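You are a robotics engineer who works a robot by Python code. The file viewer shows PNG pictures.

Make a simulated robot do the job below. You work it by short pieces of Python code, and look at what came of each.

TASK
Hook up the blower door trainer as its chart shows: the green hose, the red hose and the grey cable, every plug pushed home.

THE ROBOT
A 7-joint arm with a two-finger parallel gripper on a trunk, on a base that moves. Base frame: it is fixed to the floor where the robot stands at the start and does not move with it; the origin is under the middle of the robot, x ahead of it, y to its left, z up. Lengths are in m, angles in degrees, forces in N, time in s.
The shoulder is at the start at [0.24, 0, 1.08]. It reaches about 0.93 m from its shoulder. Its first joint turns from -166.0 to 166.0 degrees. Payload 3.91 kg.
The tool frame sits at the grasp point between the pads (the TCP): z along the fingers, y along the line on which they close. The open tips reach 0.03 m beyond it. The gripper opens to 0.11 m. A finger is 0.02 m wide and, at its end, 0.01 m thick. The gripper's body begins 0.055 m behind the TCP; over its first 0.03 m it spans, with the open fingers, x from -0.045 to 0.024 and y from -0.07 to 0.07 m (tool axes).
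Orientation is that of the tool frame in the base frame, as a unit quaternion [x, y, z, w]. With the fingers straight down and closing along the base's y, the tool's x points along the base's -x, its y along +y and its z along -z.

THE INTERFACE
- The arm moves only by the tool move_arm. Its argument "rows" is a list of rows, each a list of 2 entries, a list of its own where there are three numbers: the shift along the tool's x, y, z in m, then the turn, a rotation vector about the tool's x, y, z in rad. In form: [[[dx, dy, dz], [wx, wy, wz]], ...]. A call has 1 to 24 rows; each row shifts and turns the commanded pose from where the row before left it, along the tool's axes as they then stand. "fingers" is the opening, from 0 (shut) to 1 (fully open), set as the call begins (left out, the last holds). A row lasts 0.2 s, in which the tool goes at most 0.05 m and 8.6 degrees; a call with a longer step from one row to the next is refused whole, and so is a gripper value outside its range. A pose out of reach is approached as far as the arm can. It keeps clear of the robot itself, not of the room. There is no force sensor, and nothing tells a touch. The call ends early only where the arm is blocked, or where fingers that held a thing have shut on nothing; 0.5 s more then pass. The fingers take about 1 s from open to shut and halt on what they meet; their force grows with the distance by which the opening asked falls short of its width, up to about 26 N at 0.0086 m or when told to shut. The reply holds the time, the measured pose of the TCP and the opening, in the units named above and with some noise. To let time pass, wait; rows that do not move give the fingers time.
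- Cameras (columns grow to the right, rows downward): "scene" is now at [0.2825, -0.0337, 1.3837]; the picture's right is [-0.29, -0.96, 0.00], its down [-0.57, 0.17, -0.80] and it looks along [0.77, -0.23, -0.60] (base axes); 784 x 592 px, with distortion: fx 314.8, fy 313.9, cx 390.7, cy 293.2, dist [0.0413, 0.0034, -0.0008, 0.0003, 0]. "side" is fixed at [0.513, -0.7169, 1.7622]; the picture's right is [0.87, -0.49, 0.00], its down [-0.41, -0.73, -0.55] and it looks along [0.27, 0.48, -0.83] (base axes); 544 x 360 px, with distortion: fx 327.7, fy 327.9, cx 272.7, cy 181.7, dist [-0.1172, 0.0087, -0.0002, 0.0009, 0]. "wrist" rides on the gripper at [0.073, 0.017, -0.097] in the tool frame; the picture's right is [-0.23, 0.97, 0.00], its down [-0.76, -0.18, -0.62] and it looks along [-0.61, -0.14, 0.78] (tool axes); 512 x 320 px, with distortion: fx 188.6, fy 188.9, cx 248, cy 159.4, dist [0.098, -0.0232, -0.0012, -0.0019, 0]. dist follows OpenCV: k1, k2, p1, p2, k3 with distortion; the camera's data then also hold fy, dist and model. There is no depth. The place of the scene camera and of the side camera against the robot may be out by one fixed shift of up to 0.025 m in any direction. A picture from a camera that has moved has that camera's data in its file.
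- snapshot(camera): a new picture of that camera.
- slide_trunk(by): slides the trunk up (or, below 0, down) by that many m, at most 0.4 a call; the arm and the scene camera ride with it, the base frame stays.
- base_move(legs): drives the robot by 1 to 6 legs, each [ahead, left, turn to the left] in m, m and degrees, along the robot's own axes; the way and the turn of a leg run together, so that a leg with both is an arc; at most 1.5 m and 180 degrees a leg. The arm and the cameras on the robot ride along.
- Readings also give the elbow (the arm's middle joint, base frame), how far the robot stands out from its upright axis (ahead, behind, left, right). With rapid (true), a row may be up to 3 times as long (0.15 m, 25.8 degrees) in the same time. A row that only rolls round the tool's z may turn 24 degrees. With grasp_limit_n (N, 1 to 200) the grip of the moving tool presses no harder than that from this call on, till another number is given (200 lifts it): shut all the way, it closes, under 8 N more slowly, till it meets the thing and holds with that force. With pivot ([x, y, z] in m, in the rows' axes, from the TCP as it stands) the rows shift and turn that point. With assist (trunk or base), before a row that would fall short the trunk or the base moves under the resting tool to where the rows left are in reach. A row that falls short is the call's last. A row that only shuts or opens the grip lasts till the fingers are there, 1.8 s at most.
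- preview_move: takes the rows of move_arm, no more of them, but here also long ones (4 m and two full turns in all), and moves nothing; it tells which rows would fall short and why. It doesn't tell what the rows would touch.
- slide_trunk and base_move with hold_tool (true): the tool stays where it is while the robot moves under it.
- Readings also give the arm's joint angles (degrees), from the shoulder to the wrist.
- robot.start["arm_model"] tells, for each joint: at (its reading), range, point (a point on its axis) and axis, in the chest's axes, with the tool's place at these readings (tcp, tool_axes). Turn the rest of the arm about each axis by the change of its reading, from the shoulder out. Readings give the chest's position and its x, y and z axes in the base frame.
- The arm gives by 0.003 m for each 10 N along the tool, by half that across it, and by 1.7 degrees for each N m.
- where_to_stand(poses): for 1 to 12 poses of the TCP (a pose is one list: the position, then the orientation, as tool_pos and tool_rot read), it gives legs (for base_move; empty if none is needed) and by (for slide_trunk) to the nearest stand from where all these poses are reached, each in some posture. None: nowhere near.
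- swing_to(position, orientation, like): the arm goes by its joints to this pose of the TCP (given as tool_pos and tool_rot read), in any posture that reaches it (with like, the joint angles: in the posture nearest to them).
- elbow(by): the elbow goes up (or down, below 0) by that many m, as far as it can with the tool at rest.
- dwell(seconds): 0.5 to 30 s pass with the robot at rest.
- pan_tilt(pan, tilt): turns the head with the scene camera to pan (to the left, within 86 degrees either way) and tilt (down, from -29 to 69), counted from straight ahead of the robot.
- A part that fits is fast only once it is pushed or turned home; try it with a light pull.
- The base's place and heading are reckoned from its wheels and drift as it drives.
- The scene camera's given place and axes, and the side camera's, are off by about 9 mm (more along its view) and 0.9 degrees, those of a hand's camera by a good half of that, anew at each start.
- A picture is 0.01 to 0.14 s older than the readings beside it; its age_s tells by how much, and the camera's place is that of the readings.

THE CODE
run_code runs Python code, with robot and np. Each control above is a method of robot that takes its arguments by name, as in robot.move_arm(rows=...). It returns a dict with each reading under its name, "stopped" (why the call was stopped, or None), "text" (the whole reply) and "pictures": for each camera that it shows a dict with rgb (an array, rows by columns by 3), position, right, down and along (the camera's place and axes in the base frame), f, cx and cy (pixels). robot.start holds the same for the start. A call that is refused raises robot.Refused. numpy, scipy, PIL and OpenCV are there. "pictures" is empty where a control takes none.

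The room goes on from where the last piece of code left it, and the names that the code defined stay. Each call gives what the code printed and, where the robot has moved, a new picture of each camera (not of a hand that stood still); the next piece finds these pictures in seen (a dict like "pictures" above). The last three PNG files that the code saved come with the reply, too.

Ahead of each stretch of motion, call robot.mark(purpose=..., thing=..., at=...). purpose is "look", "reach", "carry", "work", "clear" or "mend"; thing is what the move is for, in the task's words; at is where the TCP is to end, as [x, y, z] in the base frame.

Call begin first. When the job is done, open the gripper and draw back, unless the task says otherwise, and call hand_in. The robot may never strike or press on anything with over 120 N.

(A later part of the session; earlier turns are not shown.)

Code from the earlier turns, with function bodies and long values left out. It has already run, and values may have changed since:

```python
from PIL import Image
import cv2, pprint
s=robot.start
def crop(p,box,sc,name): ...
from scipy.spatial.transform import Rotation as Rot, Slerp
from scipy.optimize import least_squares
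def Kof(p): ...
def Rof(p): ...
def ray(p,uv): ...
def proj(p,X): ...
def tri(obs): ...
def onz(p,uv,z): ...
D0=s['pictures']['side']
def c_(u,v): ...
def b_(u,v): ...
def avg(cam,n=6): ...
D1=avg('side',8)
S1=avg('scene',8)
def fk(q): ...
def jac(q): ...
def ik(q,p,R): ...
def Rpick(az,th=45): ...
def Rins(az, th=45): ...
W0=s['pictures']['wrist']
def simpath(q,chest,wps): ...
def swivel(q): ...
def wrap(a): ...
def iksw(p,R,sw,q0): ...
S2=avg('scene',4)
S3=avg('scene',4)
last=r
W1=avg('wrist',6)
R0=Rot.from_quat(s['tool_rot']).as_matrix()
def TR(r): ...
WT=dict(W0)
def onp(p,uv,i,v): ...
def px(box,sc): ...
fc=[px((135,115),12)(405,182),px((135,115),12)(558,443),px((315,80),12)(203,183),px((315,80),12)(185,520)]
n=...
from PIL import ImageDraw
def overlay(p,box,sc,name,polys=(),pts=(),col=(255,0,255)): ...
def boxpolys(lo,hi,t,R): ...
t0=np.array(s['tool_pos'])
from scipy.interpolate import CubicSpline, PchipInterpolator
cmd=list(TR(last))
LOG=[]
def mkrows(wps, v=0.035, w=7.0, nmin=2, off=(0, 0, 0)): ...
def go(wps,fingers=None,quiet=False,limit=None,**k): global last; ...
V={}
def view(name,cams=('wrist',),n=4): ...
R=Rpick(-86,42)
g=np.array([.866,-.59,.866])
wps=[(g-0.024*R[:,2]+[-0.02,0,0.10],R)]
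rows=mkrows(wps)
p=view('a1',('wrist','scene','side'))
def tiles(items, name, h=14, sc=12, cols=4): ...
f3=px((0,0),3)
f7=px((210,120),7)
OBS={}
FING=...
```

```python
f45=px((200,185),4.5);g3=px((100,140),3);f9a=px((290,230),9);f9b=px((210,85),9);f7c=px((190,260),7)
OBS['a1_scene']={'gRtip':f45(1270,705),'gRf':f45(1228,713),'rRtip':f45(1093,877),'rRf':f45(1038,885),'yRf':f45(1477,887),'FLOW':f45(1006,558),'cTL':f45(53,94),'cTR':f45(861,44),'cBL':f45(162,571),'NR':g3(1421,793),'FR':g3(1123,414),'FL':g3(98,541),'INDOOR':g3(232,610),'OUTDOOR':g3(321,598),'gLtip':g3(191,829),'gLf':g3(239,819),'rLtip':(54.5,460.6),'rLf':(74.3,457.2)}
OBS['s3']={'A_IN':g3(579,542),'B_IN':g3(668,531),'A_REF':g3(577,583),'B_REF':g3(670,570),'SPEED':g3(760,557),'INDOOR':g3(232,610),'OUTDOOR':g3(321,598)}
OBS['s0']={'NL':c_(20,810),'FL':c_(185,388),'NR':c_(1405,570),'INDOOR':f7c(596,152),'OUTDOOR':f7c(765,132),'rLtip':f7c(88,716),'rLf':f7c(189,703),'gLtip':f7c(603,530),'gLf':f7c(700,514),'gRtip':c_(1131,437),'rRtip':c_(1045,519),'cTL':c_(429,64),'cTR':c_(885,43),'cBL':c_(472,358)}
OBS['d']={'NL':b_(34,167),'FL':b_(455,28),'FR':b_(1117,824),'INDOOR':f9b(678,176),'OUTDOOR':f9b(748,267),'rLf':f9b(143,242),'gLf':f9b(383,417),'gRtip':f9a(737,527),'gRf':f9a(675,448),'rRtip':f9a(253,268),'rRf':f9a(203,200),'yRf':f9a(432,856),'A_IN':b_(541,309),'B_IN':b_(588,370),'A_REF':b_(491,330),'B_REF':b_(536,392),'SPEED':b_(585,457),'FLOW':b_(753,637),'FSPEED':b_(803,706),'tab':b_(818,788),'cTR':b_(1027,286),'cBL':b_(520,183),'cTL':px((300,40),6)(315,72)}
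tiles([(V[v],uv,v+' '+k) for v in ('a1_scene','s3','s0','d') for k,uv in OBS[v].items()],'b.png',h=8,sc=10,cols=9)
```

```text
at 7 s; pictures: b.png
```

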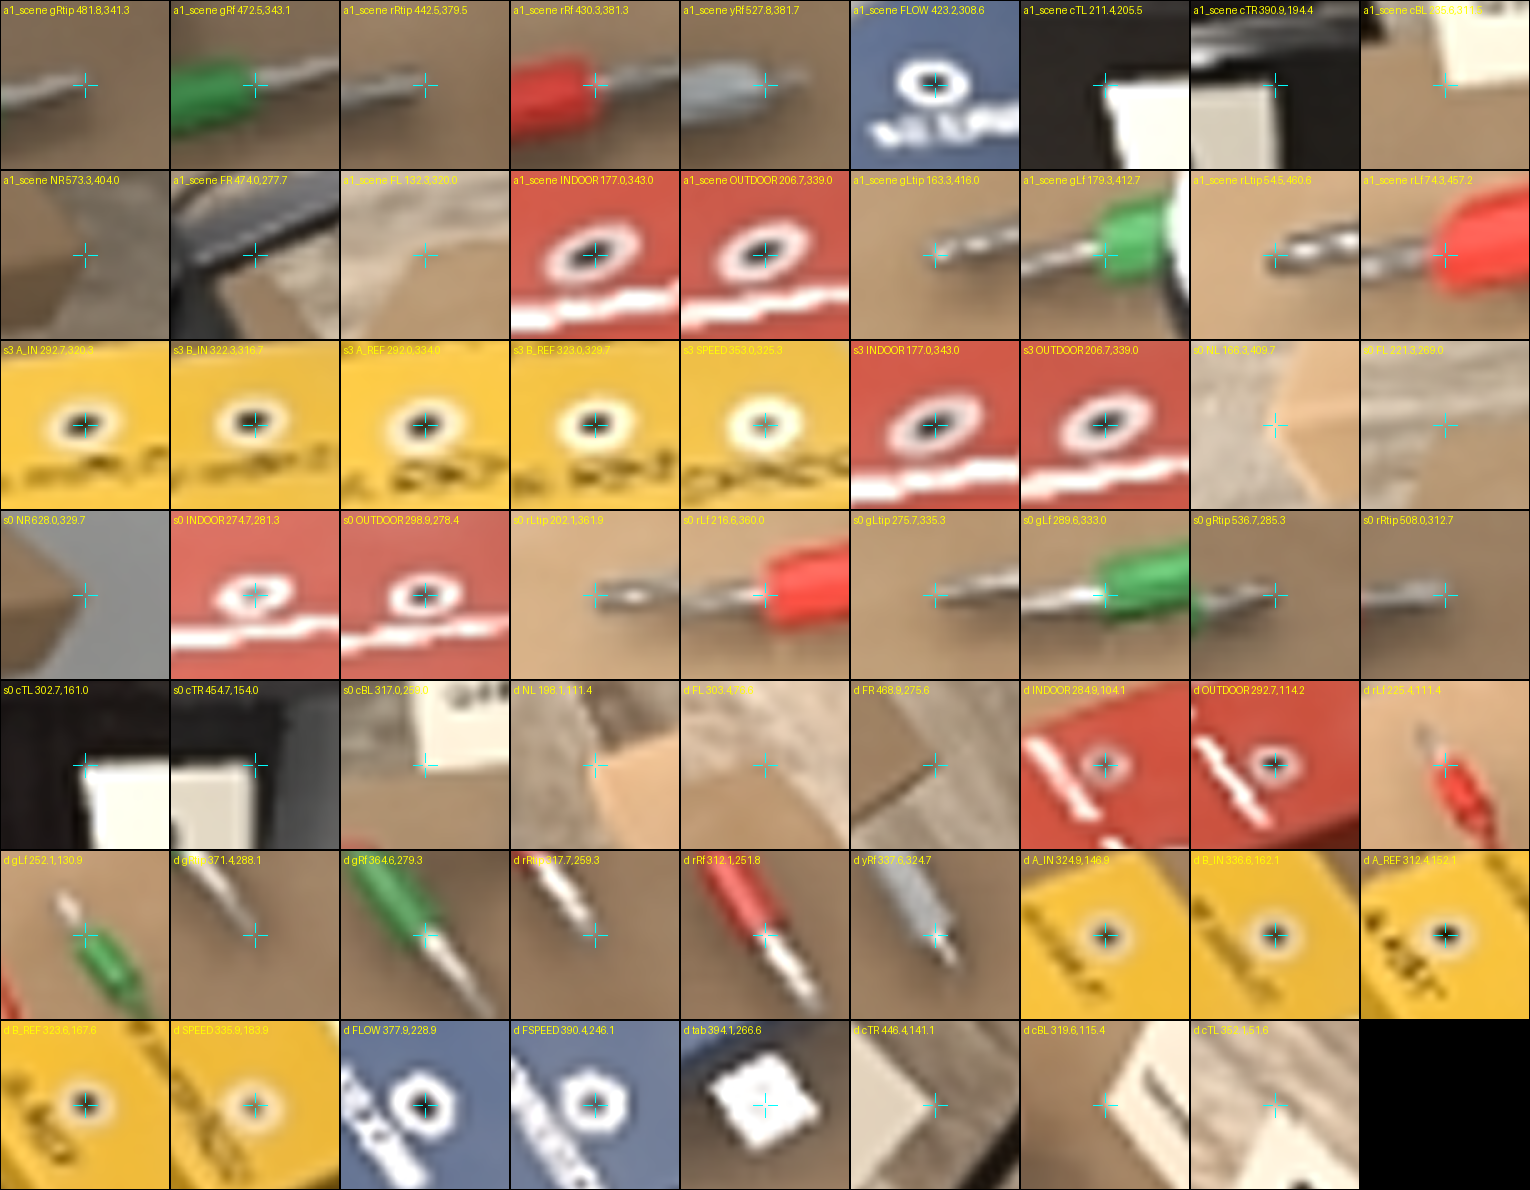

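```python
OBS['s3']['FR']=OBS['a1_scene'].pop('FR')
OBS['d']['cTL']=(352.1,52.1)
OBS['a1']['FSPEED']=(132.2,186.9)
CT=np.array([.0733,.0168,-.0987])
CR=Rot.from_matrix([V[k]['tool'][1].T@Rof(V[k]) for k in('w1','a1')]+[R0.T@Rof(W0)]).mean().as_matrix()
def nominal(p): return np.array(p['position'],float),Rot.from_matrix(Rof(p)).as_matrix()
def toolof(p):
    o,R=nominal(p);Rt=R@CR.T;return o-Rt@CT,Rt
def prj(p,o,R,X):
    c=(np.atleast_2d(X)-o)@R;x=c[:,0]/c[:,2];y=c[:,1]/c[:,2];k1,k2,p1,p2,_=p['dist'];r2=x*x+y*y;g=1+k1*r2+k2*r2*r2
    return np.stack([p['f']*(x*g+2*p1*x*y+p2*(r2+2*x*x))+p['cx'],p['fy']*(y*g+p1*(r2+2*y*y)+2*p2*x*y)+p['cy']],1)
rv=lambda v:cv2.Rodrigues(np.array(v,float))[0]
CAL={'wrist':np.zeros(6),'scene':np.zeros(6),'side':np.zeros(6),'odo':np.zeros(3),'fing':np.zeros(3)};PTS={};DV={}
def pose(v,C=None,D=None):
    C=C or CAL;D=DV if D is None else D;p=V[v];o,R=nominal(p);c=C[p['cam']]
    o,R=o+R@c[:3],R@rv(c[3:])
    if v in('s0','s2','w0'):
        Z=rv([0,0,C['odo'][2]]);o,R=Z@o+[C['odo'][0],C['odo'][1],0],Z@R
    if v in D:o,R=o+D[v][:3],rv(D[v][3:])@R
    return o,R
def mk(p,o,R):
    q=dict(p);q['position']=o;q['right'],q['down'],q['along']=R.T;return q
def cam(v): return mk(V[v],*pose(v))
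def camT(v):
    c=CAL['wrist'];return mk(V[v],CT+CR@c[:3],CR@rv(c[3:]))
GROUPS=[(['NR','FR','NL','FL'],.0003),(['A_IN','B_IN','A_REF','B_REF','SPEED'],.0002),(['INDOOR','OUTDOOR'],.0002),(['FLOW','FSPEED'],.0002),(['gRtip','gRf','gRb','rRtip','rRf','yRf','yRtip','gLtip','gLf','rLtip','rLf'],.0005)]
SIG={};TOBS=[]
def BA(verbose=True):
    cnt={}
    for v in OBS:
        for k in OBS[v]:cnt.setdefault(k,[]).append(v)
    names=[k for k in cnt if len(cnt[k])>1 or any(k in g for g,_ in GROUPS)]
    for k in names:
        if k not in PTS:PTS[k]=tri([(cam(v),OBS[v][k]) for v in cnt[k]])[0] if len(cnt[k])>1 else onz(cam(cnt[k][0]),OBS[cnt[k][0]][k],.865)
    wv=[v for v in OBS if V[v]['cam']=='wrist']
    x0=np.concatenate([CAL[k] for k in CAL]+[DV.get(v,np.zeros(6)) for v in wv]+[PTS[k] for k in names])
    def un(x):
        C={};i=0
        for k in CAL:C[k]=x[i:i+len(CAL[k])];i+=len(CAL[k])
        D={v:x[i+6*j:i+6*j+6] for j,v in enumerate(wv)};i+=6*len(wv)
        return C,D,{k:x[i+3*j:i+3*j+3] for j,k in enumerate(names)}
    def f(x,rep=False):
        C,D,P=un(x);r=[]
        for v in OBS:
            ks=[k for k in OBS[v] if k in P]
            if not ks:continue
            e=prj(V[v],*pose(v,C,D),np.array([P[k] for k in ks]))-np.array([OBS[v][k] for k in ks])
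            r.append((e/np.array([SIG.get((v,k),.4) for k in ks])[:,None]).ravel())
            if rep:print(v,'rms %.2f'%np.sqrt((e**2).mean()),{k:ee.round(1).tolist() for k,ee in zip(ks,e) if np.abs(ee).max()>.8})
        c=C['wrist'];fg=C['fing']
        for v,uv,(a,b) in FING:
            e=prj(V[v],CT+CR@c[:3],CR@rv(c[3:]),np.array([a*(.01+fg[0]),b*(V[v]['grip']/2+fg[1]),.03+fg[2]]))[0]-uv;r.append(e/.6)
            if rep and np.abs(e).max()>.8:print('fing',v,a,b,e)
        r+=[C['wrist']/np.r_[[.005]*3,[.008]*3],C['scene']/np.r_[[.012]*3,[.015]*3],C['side']/np.r_[[.012]*3,[.015]*3],C['odo']/[.004,.004,.006],fg/[.0003,.0003,.0005]]
        r+=[D[v]/np.r_[[.0004]*3,[.001]*3] for v in D]
        for g,sg in GROUPS:
            z=np.array([P[k][2] for k in g if k in P])
            if len(z)>1:r.append((z-z.mean())/sg)
        return np.concatenate(r)
    res=least_squares(f,x0,loss='soft_l1',f_scale=2,x_scale=.001)
    C,D,P=un(res.x);CAL.update(C);DV.update(D);PTS.update(P)
    global SD
    SD=un(np.sqrt(np.diag(np.linalg.pinv(res.jac.T@res.jac))))
    if verbose:
        f(res.x,True)
        for k in CAL:print(k,(CAL[k]*1e3).round(1),'+-',(SD[0][k]*1e3).round(1))
    return res
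BA()
for k in PTS:print(k,PTS[k],(SD[2][k]*1e3).round(1))
```

```text
a1 rms 0.08 {}
w1 rms 0.18 {}
a1_scene rms 0.22 {}
s3 rms 0.11 {}
s0 rms 0.22 {}
d rms 0.22 {}
wrist [ 1.   1.1 13.8 -3.9 -4.9 -5. ] +- [0.4 0.5 1.  2.5 2.1 3. ]
scene [-16.7   6.9   7.9  -4.2  -4.7 -18.8] +- [3.1 2.7 3.2 3.1 3.9 2.6]
side [-0.9 -6.5  5.1 11.7 -4.  -5.1] +- [4.3 4.4 4.1 3.9 4.4 4.1]
odo [-2.3  0.1  3.4] +- [1.3 1.7 1.3]
fing [-0.3  0.3 -0.1] +- [0.2 0.3 0.5]
NR [ 0.6749 -0.7203  0.8471] [1.  1.1 1.5]
FR [ 1.1602 -0.7442  0.847 ] [2.5 1.9 1.5]
yRtip [ 0.7416 -0.6662  0.8561] [0.9 1.1 1.7]
yRf [ 0.7424 -0.6544  0.8559] [0.8 0.9 1.6]
gRtip [ 0.8802 -0.6201  0.8558] [0.9 0.9 1.7]
gRf [ 0.8788 -0.5909  0.8563] [0.8 0.8 1.7]
gRb [ 0.8781 -0.5644  0.8561] [0.9 0.8 1.7]
FSPEED [ 0.984  -0.5572  0.903 ] [2.  0.9 2.4]
tab [ 0.9786 -0.6046  0.8532] [3.  1.1 4.6]
rRtip [ 0.7955 -0.4749  0.856 ] [1.1 1.  1.7]
rRf [ 0.7963 -0.4461  0.8562] [1.2 1.  1.7]
FLOW [ 0.987  -0.4965  0.903 ] [2.2 1.3 2.4]
cTL [ 1.1848 -0.0336  1.149 ] [4.  2.9 2.1]
cTR [ 1.1673 -0.4553  1.1491] [2.9 1.7 1.8]
cBL [ 1.0935 -0.0295  0.9071] [3.7 3.  2.3]
FL [1.206  0.2502 0.847 ] [5.  4.9 1.5]
INDOOR [1.014  0.0844 0.9038] [3.6 3.5 1.9]
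OUTDOOR [1.0109 0.0245 0.9038] [3.3 3.1 1.9]
gLtip [0.8605 0.0891 0.856 ] [3.1 3.5 1.7]
gLf [0.8593 0.0608 0.8563] [2.9 3.3 1.7]
rLtip [0.8187 0.2338 0.8561] [3.5 4.4 1.7]
rLf [0.816  0.2066 0.8562] [3.4 4.2 1.7]
A_IN [ 1.0254 -0.1648  0.9046] [2.8 2.3 1.9]
B_IN [ 1.0216 -0.2373  0.9046] [2.6 2.  1.9]
A_REF [ 0.9759 -0.1623  0.9046] [2.6 2.2 1.9]
B_REF [ 0.9722 -0.2343  0.9046] [2.4 1.9 1.9]
SPEED [ 0.9694 -0.3066  0.9046] [2.2 1.6 1.9]
NL [0.7236 0.2768 0.847 ] [3.8 4.6 1.5]
at 7 s; pictures: none, as the robot has not moved
```

```python
def resync():
    # the reply's camera pose is the finest reading of the tool's pose
    t,R=toolof(last['pictures']['wrist'] if 'wrist' in last['pictures'] else robot.snapshot(camera='wrist')['pictures']['wrist']);cmd[0],cmd[1]=t,R
def grasp_pose(front,az,th,zt,back=0.0195,clear=0.001):
    R=Rpick(az,th);a=np.array([np.cos(np.radians(az)),np.sin(np.radians(az)),0])
    c1=np.array([front[0],front[1],zt+clear])-a*back
    return c1-R@np.array([-.01,0,.03]),R
resync()
p,R=grasp_pose(PTS['gRf'],-87.5,37,0.848);print(p)
robot.mark(purpose='reach',thing='green hose, right plug',at=p.round(4).tolist())
go([(p+[0,0,.03],R)],fingers=0.3,v=0.025)
p=view('a2',('wrist','scene','side'))
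crop(p,(0,0,512,240),3,'a.png')
ks=['FR','yRtip','yRf','gRtip','gRf','gRb','FSPEED','tab']
tiles([(V['a2'],proj(cam('a2'),PTS[k])[0],k) for k in ks]+[(V['a2'],proj(camT('a2'),[a*.01,b*p['grip']/2,.03])[0],str((a,b))) for a,b in[(1,-1),(-1,-1),(1,1),(-1,1)]],'b.png',h=14,sc=10)
```

```text
[ 0.8775 -0.5614  0.879 ]
t 8.5 rows 4 pos [ 0.8801 -0.5622  0.905 ] err mm [ 2.6 -0.8 -4. ] deg [0.13 0.11 0.11] grip 0.0325 q [-19.5, 73.1, 81.9, 85.4, 91.5, 62.9, 27.1] chest [0.2461, -0.2195, 1.1395]
cam in tool(meas) [ 0.0736  0.0182 -0.0979] in tool(cmd) [ 0.0723  0.0155 -0.094 ]
at 9 s; pictures: scene, wrist, side, a.png, b.png
```

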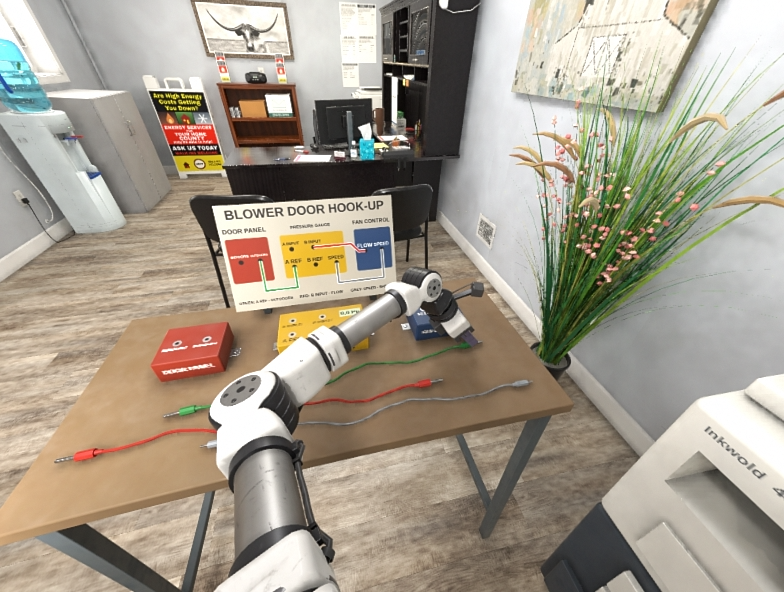

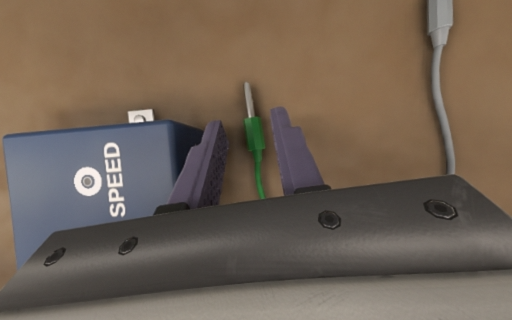

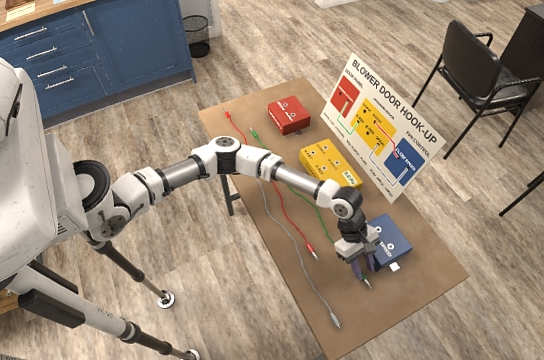

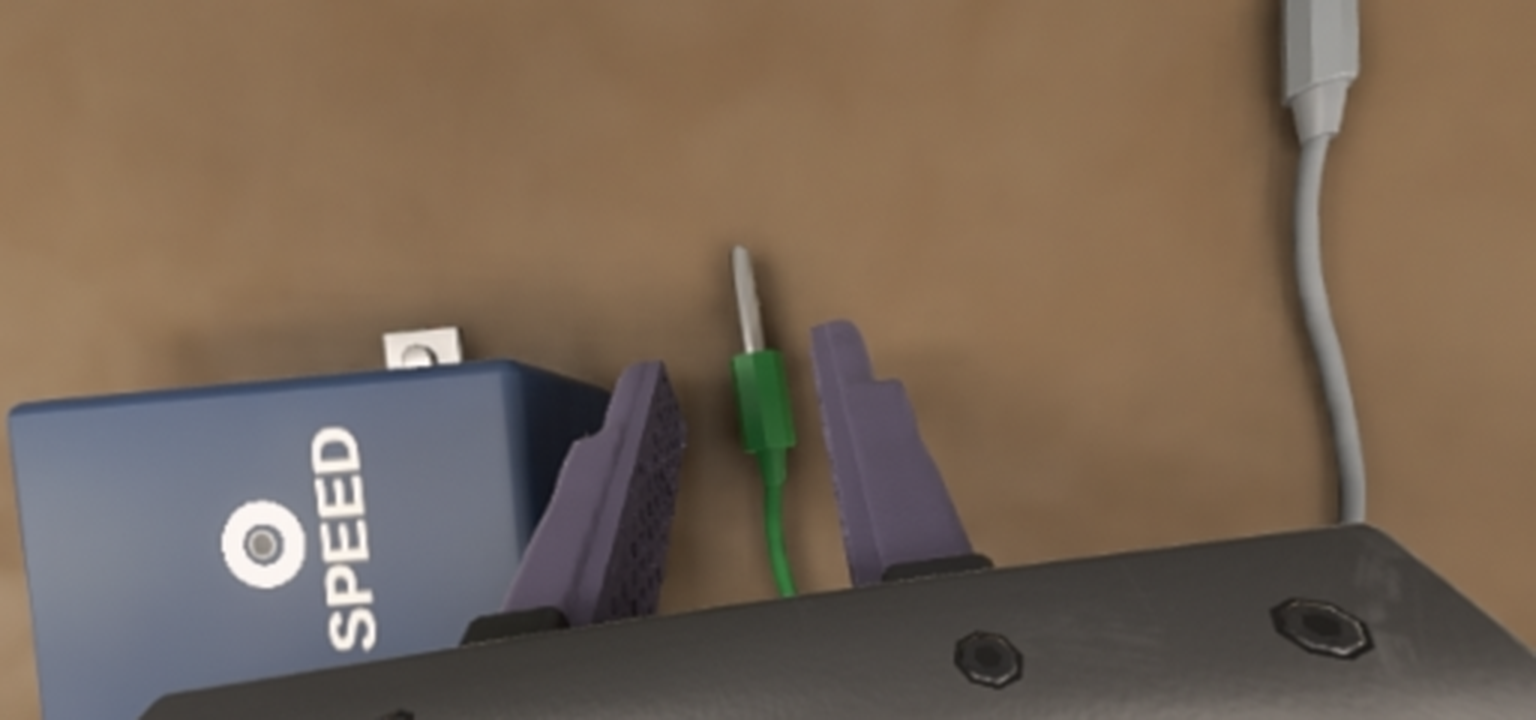

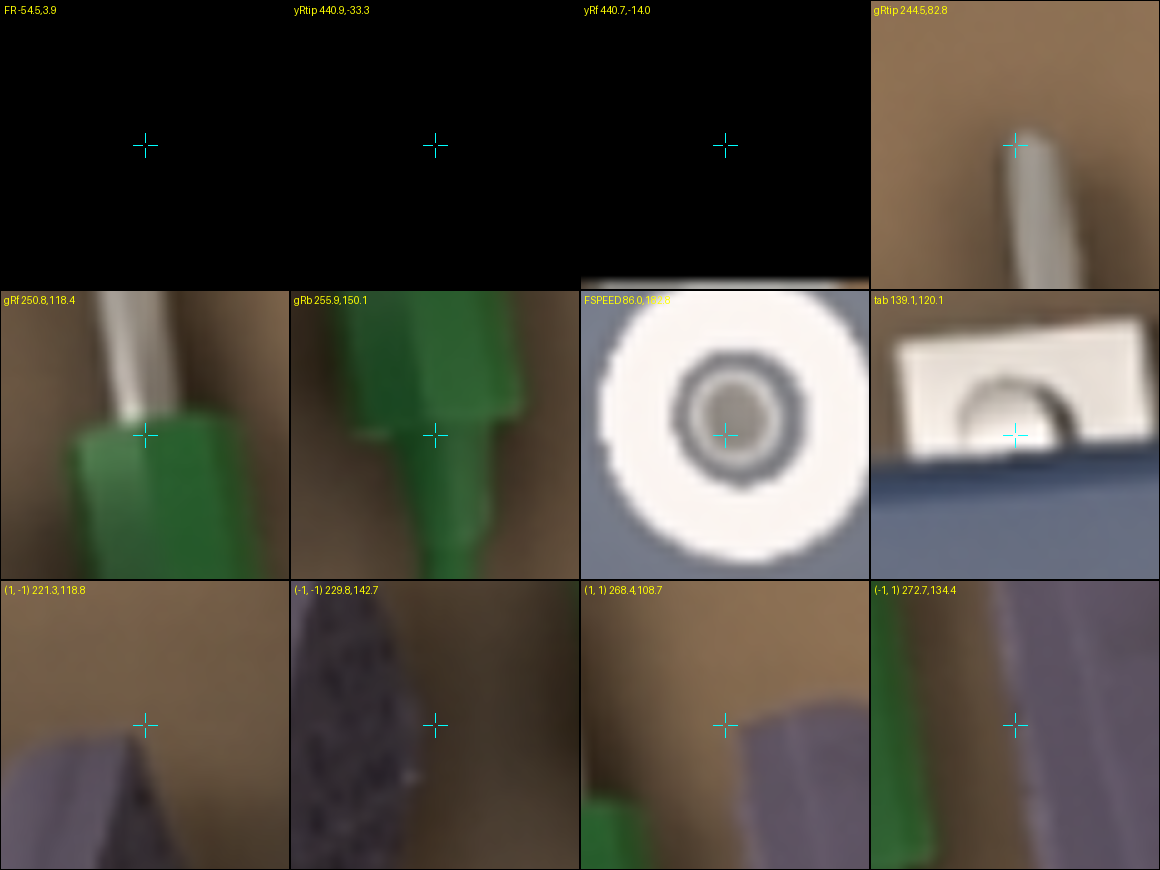

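```python
t1,R1=toolof(LOG[0][2]['pictures']['wrist']);A=LOG[0][1]@R1.T
cmd[0],cmd[1]=LOG[0][0]+A@(cmd[0]-t1),A@cmd[1]
print('a1 in reply',t1,'later',toolof(V['a1'])[0])
print('a2 in reply',toolof(last['pictures']['wrist'])[0],'later',toolof(V['a2'])[0],'seen',toolof(seen['wrist'])[0],'cmd',cmd[0])
n=avg('wrist',4);print(toolof(n)[0],np.abs(n['rgb'].astype(float)-V['a2']['rgb']).mean(),n['age_s'])
OBS['a2']={'gRtip':(246.0,81.3),'gRf':(251.6,117.0),'gRb':(256.4,149.2),'FSPEED':(87.3,181.0)}
FING+=[('a2',(219.9,119.5),(1,-1)),('a2',(269.7,109.3),(1,1))]
V['a2']['grip']=.033;V['a1']['grip']=.0462
BA()
for k in ['NR','gRtip','gRf','gRb','FSPEED','A_REF','OUTDOOR']:print(k,PTS[k],(SD[2][k]*1e3).round(1))
for v in DV:print(v,DV[v]*1e3)
print('box NR top',onz(cam('a2'),f3(512,361),PTS['FSPEED'][2]),'FR',onz(cam('a2'),f3(8,404),PTS['FSPEED'][2]))
crop(V['a2'],(215,70,295,180),10,'a.png')
crop(V['a2'],(60,155,120,210),14,'b.png')
```

```text
Traceback (most recent call last):
  File "code16", line 2, in <module>
    t1,R1=toolof(LOG[0][2]['pictures']['wrist']);A=LOG[0][1]@R1.T
                 ~~~~~~~~~~~~~~~~~~~~~^^^^^^^^^
KeyError: 'wrist'
at 9 s; pictures: none, as the robot has not moved
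```

```python
t1,R1=toolof(V['a1']);A=LOG[0][1]@R1.T
cmd[0],cmd[1]=LOG[0][0]+A@(cmd[0]-t1),A@cmd[1]
print(last['pictures'].keys())
print('a2',toolof(V['a2'])[0],'seen',toolof(seen['wrist'])[0],'cmd',cmd[0])
n=avg('wrist',4);print(toolof(n)[0],np.abs(n['rgb'].astype(float)-V['a2']['rgb']).mean(),n['age_s'])
OBS['a2']={'gRtip':(246.0,81.3),'gRf':(251.6,117.0),'gRb':(256.4,149.2),'FSPEED':(87.3,181.0)}
FING+=[('a2',(219.9,119.5),(1,-1)),('a2',(269.7,109.3),(1,1))]
V['a2']['grip']=.033;V['a1']['grip']=.0462
BA()
for k in ['NR','gRtip','gRf','gRb','FSPEED','A_REF','OUTDOOR']:print(k,PTS[k],(SD[2][k]*1e3).round(1))
for v in DV:print(v,DV[v]*1e3)
print('box NR top',onz(cam('a2'),f3(512,361),PTS['FSPEED'][2]),'FR',onz(cam('a2'),f3(8,404),PTS['FSPEED'][2]))
crop(V['a2'],(215,70,295,180),9,'a.png')
crop(n,(215,70,295,180),9,'b.png')
```

```text
dict_keys([])
a2 [ 0.8785 -0.5629  0.9045] seen [ 0.8785 -0.5629  0.9045] cmd [ 0.8807 -0.5623  0.9072]
[ 0.8785 -0.5629  0.9045] 5.08936767578125 0.084
a1 rms 0.11 {}
w1 rms 0.19 {}
a1_scene rms 0.23 {}
s3 rms 0.11 {}
s0 rms 0.22 {}
d rms 0.22 {}
a2 rms 0.10 {}
wrist [ 1.   1.3 13.3 -3.3 -5.  -4.5] +- [0.4 0.5 1.  2.4 2.  3. ]
scene [-16.5   6.7   7.9  -4.2  -4.  -18.4] +- [3.  2.7 3.1 3.  3.8 2.5]
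side [-1.2 -6.5  5.2 11.4 -3.7 -4.5] +- [4.3 4.4 3.8 3.9 4.3 4. ]
odo [-1.9  0.   3.3] +- [1.2 1.6 1.3]
fing [-0.3  0.6 -0.1] +- [0.2 0.3 0.5]
NR [ 0.6743 -0.7203  0.8478] [1.  1.1 1.4]
gRtip [ 0.8792 -0.6204  0.8566] [0.6 0.7 1.5]
gRf [ 0.8782 -0.5913  0.857 ] [0.5 0.6 1.5]
gRb [ 0.8777 -0.5646  0.8568] [0.5 0.6 1.5]
FSPEED [ 0.9835 -0.5577  0.9032] [1.7 0.7 1.9]
A_REF [ 0.9754 -0.1632  0.9052] [2.5 2.  1.8]
OUTDOOR [1.0105 0.0234 0.9045] [3.2 2.8 1.8]
a1 [-0.3029 -0.2793 -0.039  -0.3396  0.4752 -0.3842]
w1 [ 0.0302 -0.0737  0.0076 -0.2802 -0.1098 -0.1718]
a2 [ 0.2553  0.3425  0.043   0.2787 -0.2793  0.2235]
box NR top [ 0.9235 -0.5882  0.9032] FR [ 1.0354 -0.5945  0.9032]
at 9 s; pictures: a.png, b.png
```

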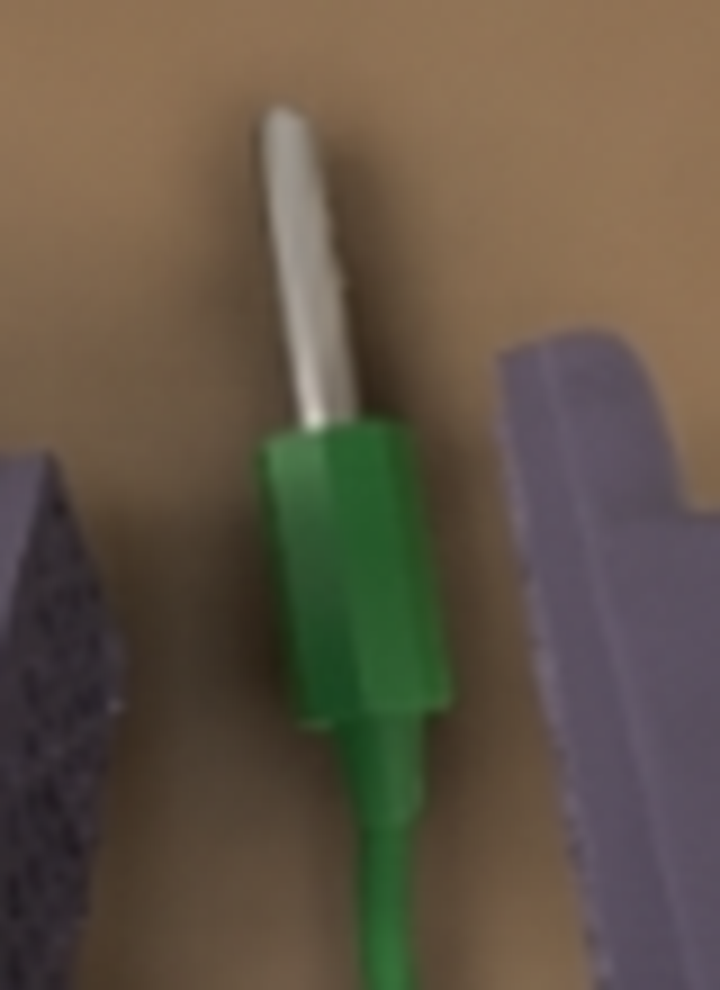

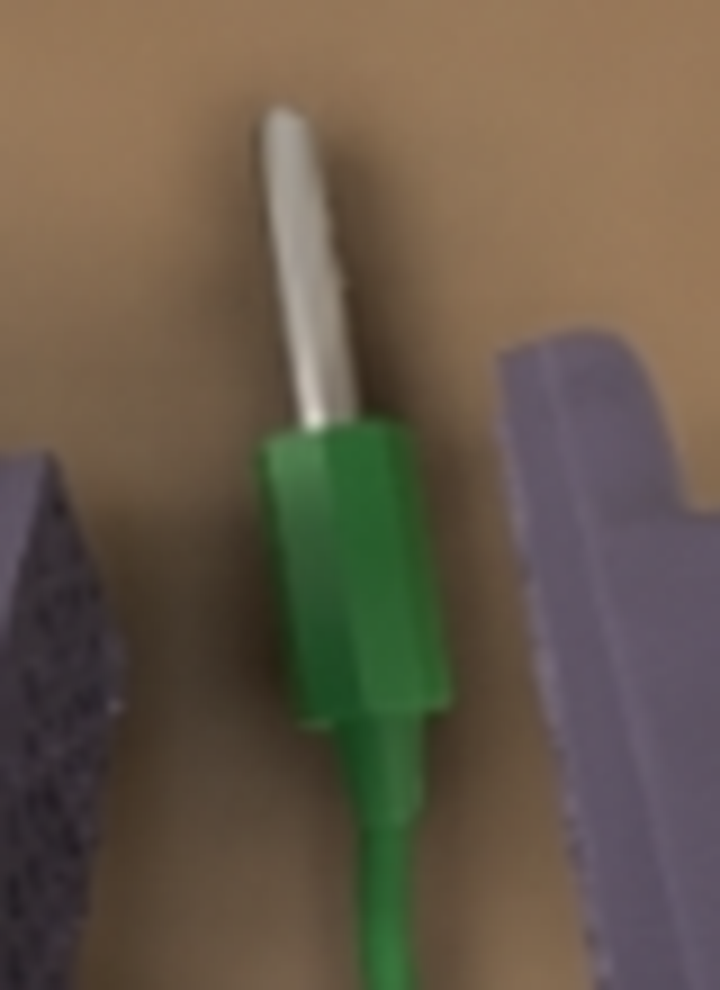

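```python
def now():
    p=robot.snapshot(camera='wrist')['pictures']['wrist'];t,R=toolof(p);t2,R2=TR(last)
    return (t+t2)/2,Rot.from_matrix([R,R2]).mean().as_matrix()
def rel(p,R,gain=1.0):
    t,Rm=now();return p+gain*(cmd[0]-t),Rot.from_rotvec(gain*Rot.from_matrix(cmd[1]@Rm.T).as_rotvec()).as_matrix()@R
p,R=grasp_pose(PTS['gRf'],-88,37,0.8485);print(p)
go([rel(p,R)],v=0.012)
print(now()[0]-p)
p=view('a3',('wrist','scene'))
print(toolof(p)[0])
crop(p,(195,45,315,180),7,'a.png');crop(V['a3_scene'],(400,290,510,370),10,'c.png')
tiles([(V['a3'],proj(cam('a3'),PTS[k])[0],k) for k in ['gRtip','gRf','gRb','FSPEED']],'b.png',h=18,sc=10)
```

```text
[ 0.8772 -0.5618  0.8795]
t 9.5 rows 3 pos [ 0.8785 -0.5619  0.8821] err mm [-0.  -0.4  0.2] deg [0.19 0.15 0.34] grip 0.0325 q [-19.6, 71.4, 83.2, 84.4, 92.3, 61.6, 28.9] chest [0.2461, -0.2195, 1.1396]
[ 0.001  -0.0006  0.0021]
cam in tool(meas) [ 0.0736  0.0179 -0.0972] in tool(cmd) [ 0.0744  0.0176 -0.0968]
[ 0.8778 -0.563   0.8811]
at 10 s; pictures: scene, wrist, side, a.png, c.png, b.png
```

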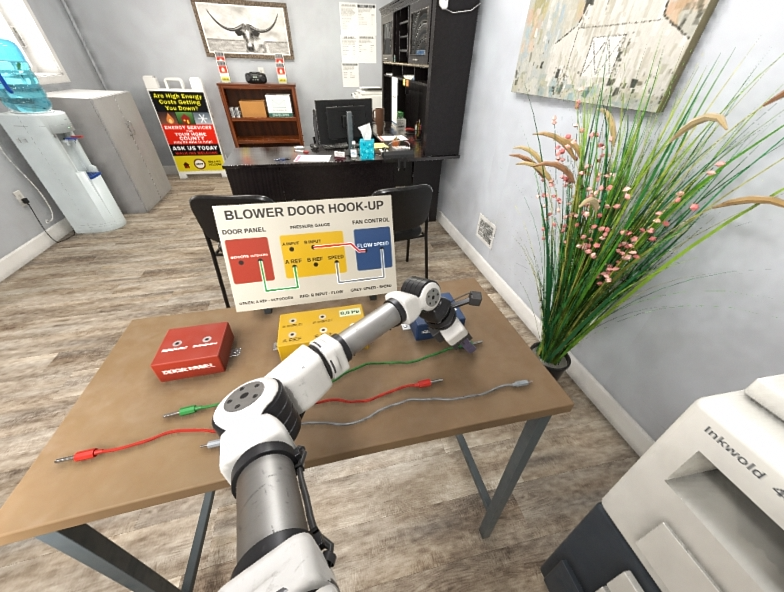

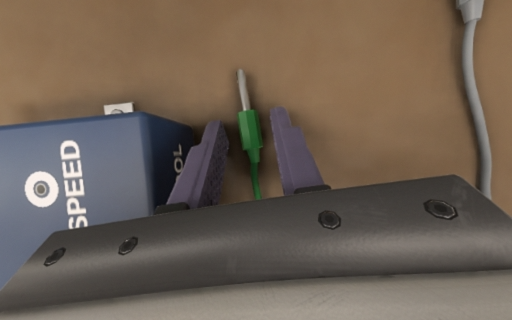

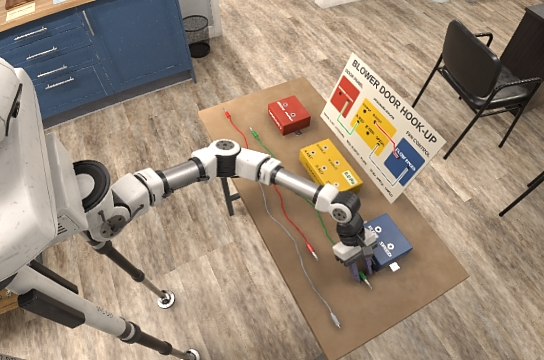

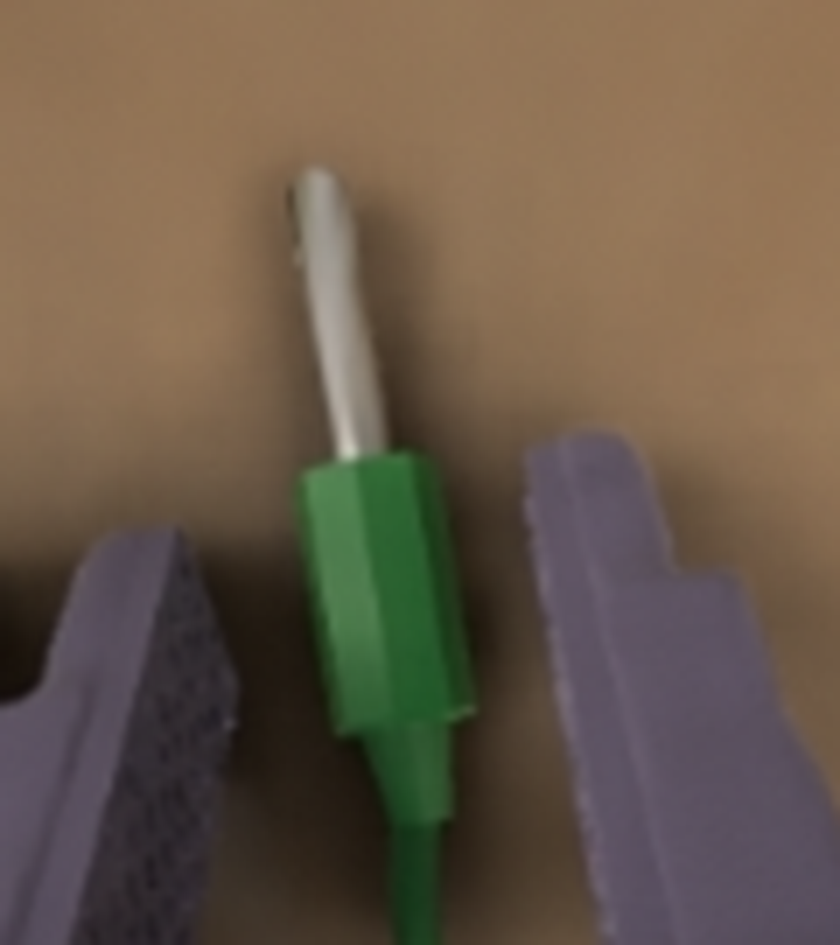

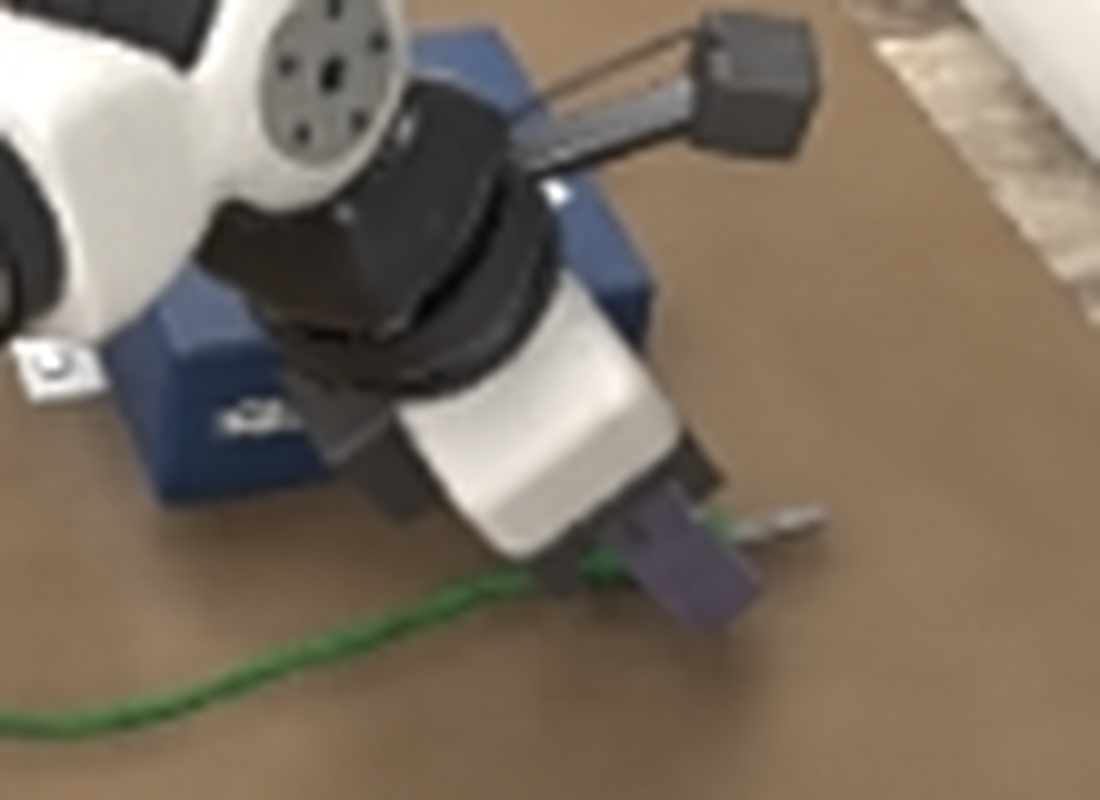

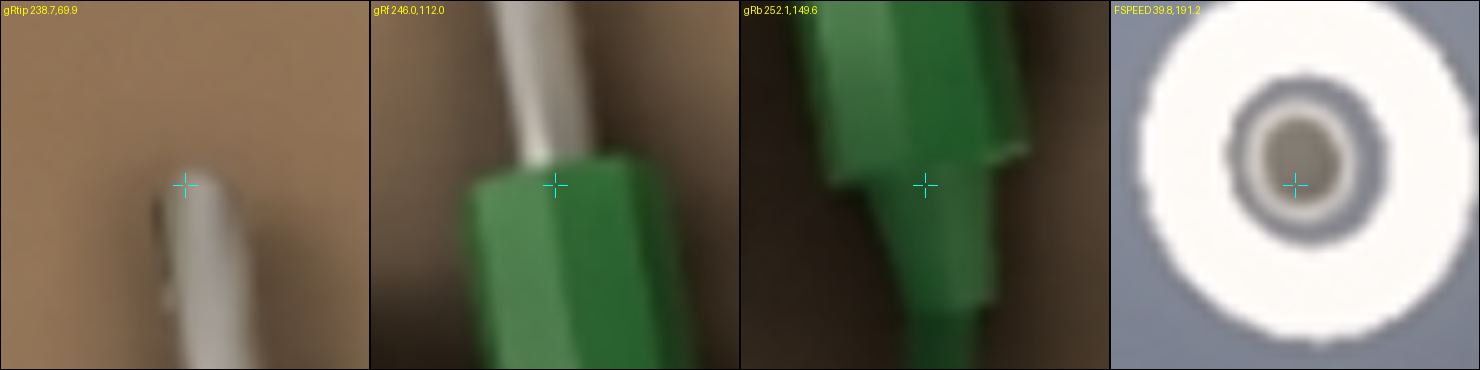

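```python
ws=[V[k] for k in('w1','a1','a2','a3')];W0['tool']=TR(s);ws.append(W0)
for p in ws:print(p['tool'][1].T@(p['position']-p['tool'][0]),np.degrees(Rot.from_matrix(CR.T@p['tool'][1].T@Rof(p)).as_rotvec()))
CT=np.mean([p['tool'][1].T@(p['position']-p['tool'][0]) for p in ws],0);CR=Rot.from_matrix([p['tool'][1].T@Rof(p) for p in ws]).mean().as_matrix()
def rawtool(p):
    Rt=Rot.from_matrix(Rof(p)).as_matrix()@CR.T;return np.array(p['position'])-Rt@CT,Rt
def toolof(p):
    t,R=rawtool(p)
    if 'tool' in p:t,R=(t+p['tool'][0])/2,Rot.from_matrix([R,p['tool'][1]]).mean().as_matrix()
    return t,R
def nominal(p):
    if 'nom' not in p:
        if p.get('cam')=='wrist':
            t,R=toolof(p);p['nom']=(t+R@CT,R@CR)
        else:p['nom']=(np.array(p['position'],float),Rot.from_matrix(Rof(p)).as_matrix())
    return p['nom']
OBS['a3']={'gRtip':(239.5,68.3),'gRf':(246.8,110.3),'gRb':(252.4,147.8),'FSPEED':(41.0,188.7)}
BA()
for k in ['NR','gRtip','gRf','gRb','FSPEED','A_REF','OUTDOOR']:print(k,PTS[k],(SD[2][k]*1e3).round(1))
for v in DV:print(v,DV[v]*1e3)
def toolv(v):
    o,R=pose(v);c=camT(v);Rt=R@Rof(c).T;return o-Rt@c['position'],Rt
t,R=toolv('a3');print('C1',t+R@[-.01,0,.03]);print([R.T@(PTS[k]-t) for k in('gRtip','gRf','gRb')])
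for k in('w1','a1','a2','a3'):print(k,rawtool(V[k])[0],V[k]['tool'][0],toolv(k)[0])
```

```text
[ 0.0736  0.0158 -0.0984] [ 0.0515 -0.0243 -0.0298]
[ 0.0734  0.0175 -0.0988] [-0.0266  0.0594  0.0204]
[ 0.0736  0.0182 -0.0979] [-0.0256  0.0734 -0.0158]
[ 0.0736  0.0179 -0.0972] [-0.0603 -0.1247 -0.0428]
[ 0.0731  0.0171 -0.099 ] [-0.0249 -0.0351  0.0094]
a1 rms 0.13 {}
w1 rms 0.20 {}
a1_scene rms 0.23 {}
s3 rms 0.11 {}
s0 rms 0.22 {}
d rms 0.22 {}
a2 rms 0.08 {}
a3 rms 0.09 {}
wrist [ 0.6  1.9 13.2 -2.6 -4.9 -4.1] +- [0.4 0.5 1.  2.3 1.9 3. ]
scene [-16.9   6.3   8.2  -4.1  -3.8 -18.1] +- [3.  2.7 3.  3.  3.8 2.5]
side [-1.3 -6.9  5.2 11.5 -3.1 -4.3] +- [4.3 4.4 3.7 3.9 4.3 4. ]
odo [-1.9  0.   3.3] +- [1.2 1.6 1.3]
fing [-0.3  0.6 -0.1] +- [0.2 0.3 0.5]
NR [ 0.6749 -0.7202  0.8479] [0.9 1.  1.3]
gRtip [ 0.8796 -0.6203  0.8569] [0.4 0.7 1.4]
gRf [ 0.8787 -0.5912  0.8573] [0.4 0.5 1.4]
gRb [ 0.8783 -0.5646  0.8571] [0.4 0.5 1.4]
FSPEED [ 0.9839 -0.5576  0.9036] [1.3 0.6 1.5]
A_REF [ 0.9761 -0.1631  0.9055] [2.4 2.  1.7]
OUTDOOR [1.0113 0.0235 0.9047] [3.1 2.8 1.8]
a1 [-0.3507 -0.3131  0.005  -0.3657  0.5567 -0.4691]
w1 [ 0.0458 -0.1143  0.0145 -0.4068 -0.1613 -0.2672]
a2 [-0.1047 -0.0167 -0.0525 -0.0132  0.1109  0.0269]
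a3 [ 0.4156  0.4597  0.0442  0.2928 -0.3386  0.2519]
C1 [ 0.8792 -0.5717  0.8518]
[array([0.0319, 0.0014, 0.0549]), array([0.0089, 0.0012, 0.0372]), array([-0.0126,  0.0006,  0.0214])]
w1 [ 0.4496 -0.6136  1.2033] [ 0.4499 -0.6121  1.2032] [ 0.4498 -0.613   1.2033]
a1 [ 0.842  -0.5726  0.9858] [ 0.8424 -0.573   0.9854] [ 0.8418 -0.5732  0.9856]
a2 [ 0.879  -0.5625  0.9048] [ 0.8801 -0.5622  0.905 ] [ 0.8794 -0.5624  0.9048]
a3 [ 0.8782 -0.5626  0.8813] [ 0.8785 -0.5619  0.8821] [ 0.8788 -0.5617  0.8818]
at 10 s; pictures: none, as the robot has not moved
```

```python
go([(cmd[0]+[-.0005,0,-.002],cmd[1])],fingers=0,nmin=1)
p=view('a4',('wrist',))
crop(p,(195,45,315,180),7,'a.png')
```

```text
t 10.3 rows 1 pos [ 0.8788 -0.5625  0.8801] err mm [ 0.8 -1.   0.2] deg [ 0.19  0.2  -0.01] grip 0.0128 q [-19.7, 71.2, 83.3, 84.5, 92.2, 61.6, 29.3] chest [0.246, -0.2195, 1.1395]
cam in tool(meas) [ 0.0725  0.0175 -0.0977] in tool(cmd) [ 0.0738  0.0164 -0.097 ]
at 10 s; pictures: scene, wrist, side, a.png
```

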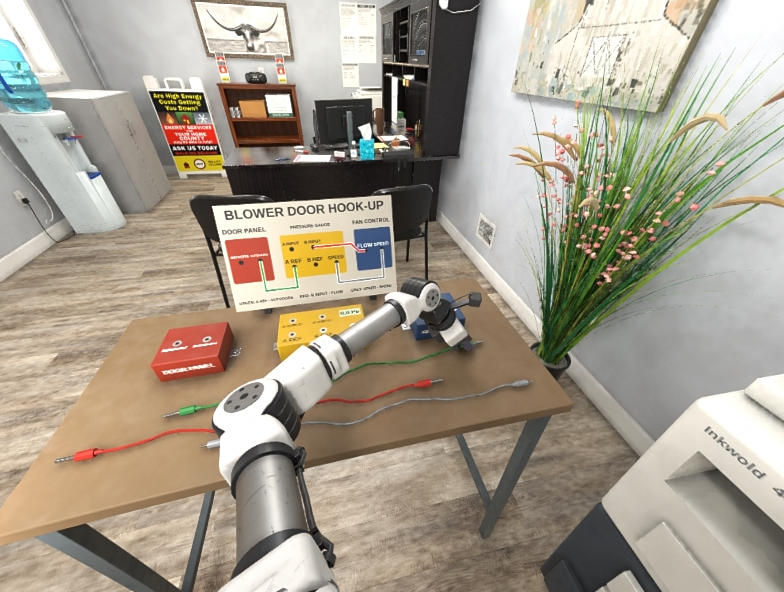

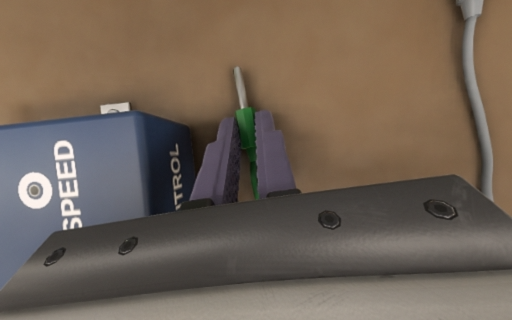

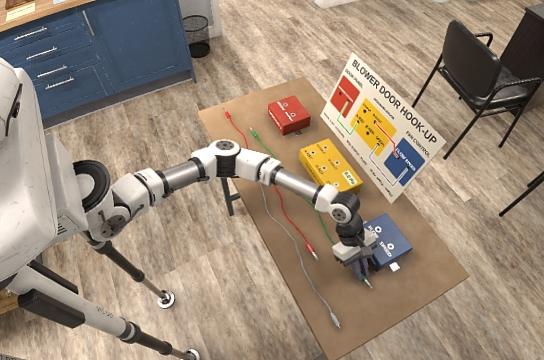

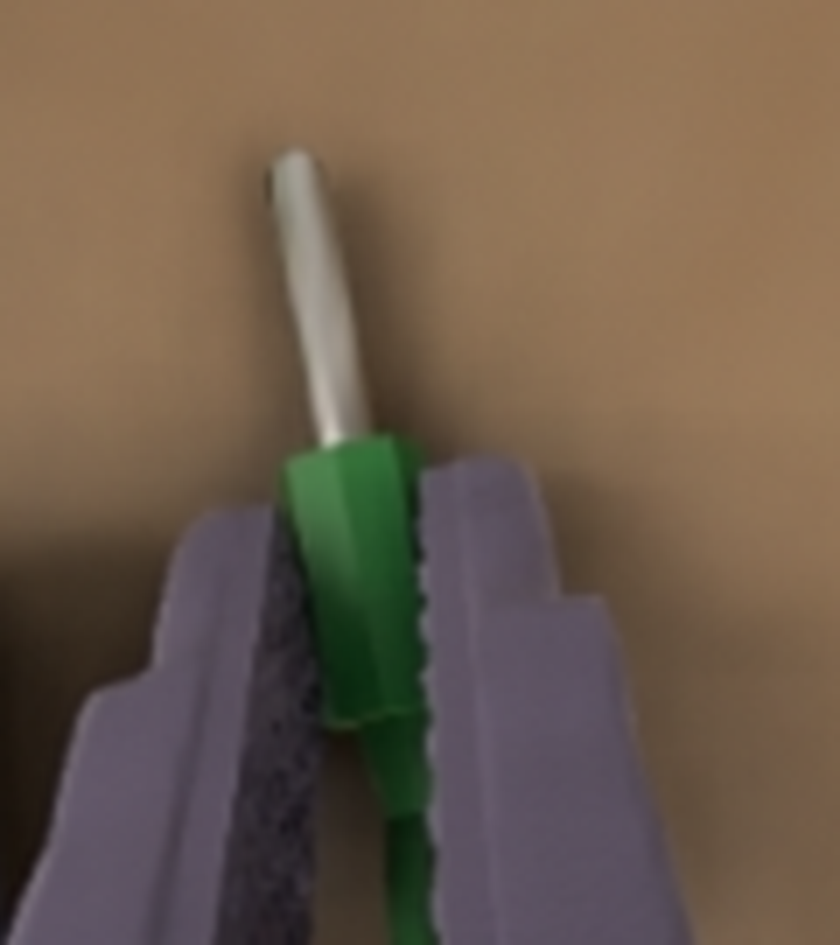

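```python
f7w=px((195,45),7)
OBS['a4']={'FSPEED':(34.7,190.0)}
t,R=toolv('a4')
HP={k:R.T@(onz(cam('a4'),f7w(*uv),z)-t) for k,uv,z in[('tip',(295,150),.8562),('f',(347,442),.857),('b',(388,712),.857)]};print(HP)
def axisT(th):return np.array([np.cos(np.radians(th)),0,np.sin(np.radians(th))])
def tip_pose(X,R):return np.array(X,float)-R@HP['tip'],R
TH=37
wps=[(cmd[0]+[-.01,0.01,.05],cmd[1]),tip_pose([.905,-.31,.975],Rins(25,TH))]
rows=mkrows(wps,off=HP['f']);print(len(rows),robot.preview_move(rows=rows)['text'])
robot.mark(purpose='carry',thing='green hose plug to A REF',at=tip_pose(PTS['A_REF'],Rins(0,TH))[0].round(4).tolist())
go(wps,off=HP['f'])
p=view('a5',('wrist','scene','side'))
crop(p,(0,0,512,240),3,'a.png');crop(V['a5_side'],(200,80,420,300),5,'b.png');crop(p,(195,45,315,180),7,'c.png')
```

```text
{'tip': array([ 0.0338, -0.    ,  0.0546]), 'f': array([0.0114, 0.    , 0.0368]), 'b': array([-0.0102, -0.0007,  0.0206])}
17 every row is in reach
t 14.1 rows 17 pos [ 0.8834 -0.3181  1.0355] err mm [-0.5  1.7  0.6] deg [0.12 0.05 0.37] grip 0.0128 q [-34.4, 110.5, 99.6, 119.1, 126.2, 91.3, 66.5] chest [0.2471, -0.2192, 1.1398]
cam in tool(meas) [ 0.0714  0.0162 -0.0972] in tool(cmd) [ 0.0707  0.0172 -0.0974]
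at 15 s; pictures: scene, wrist, side, a.png, b.png, c.png
```

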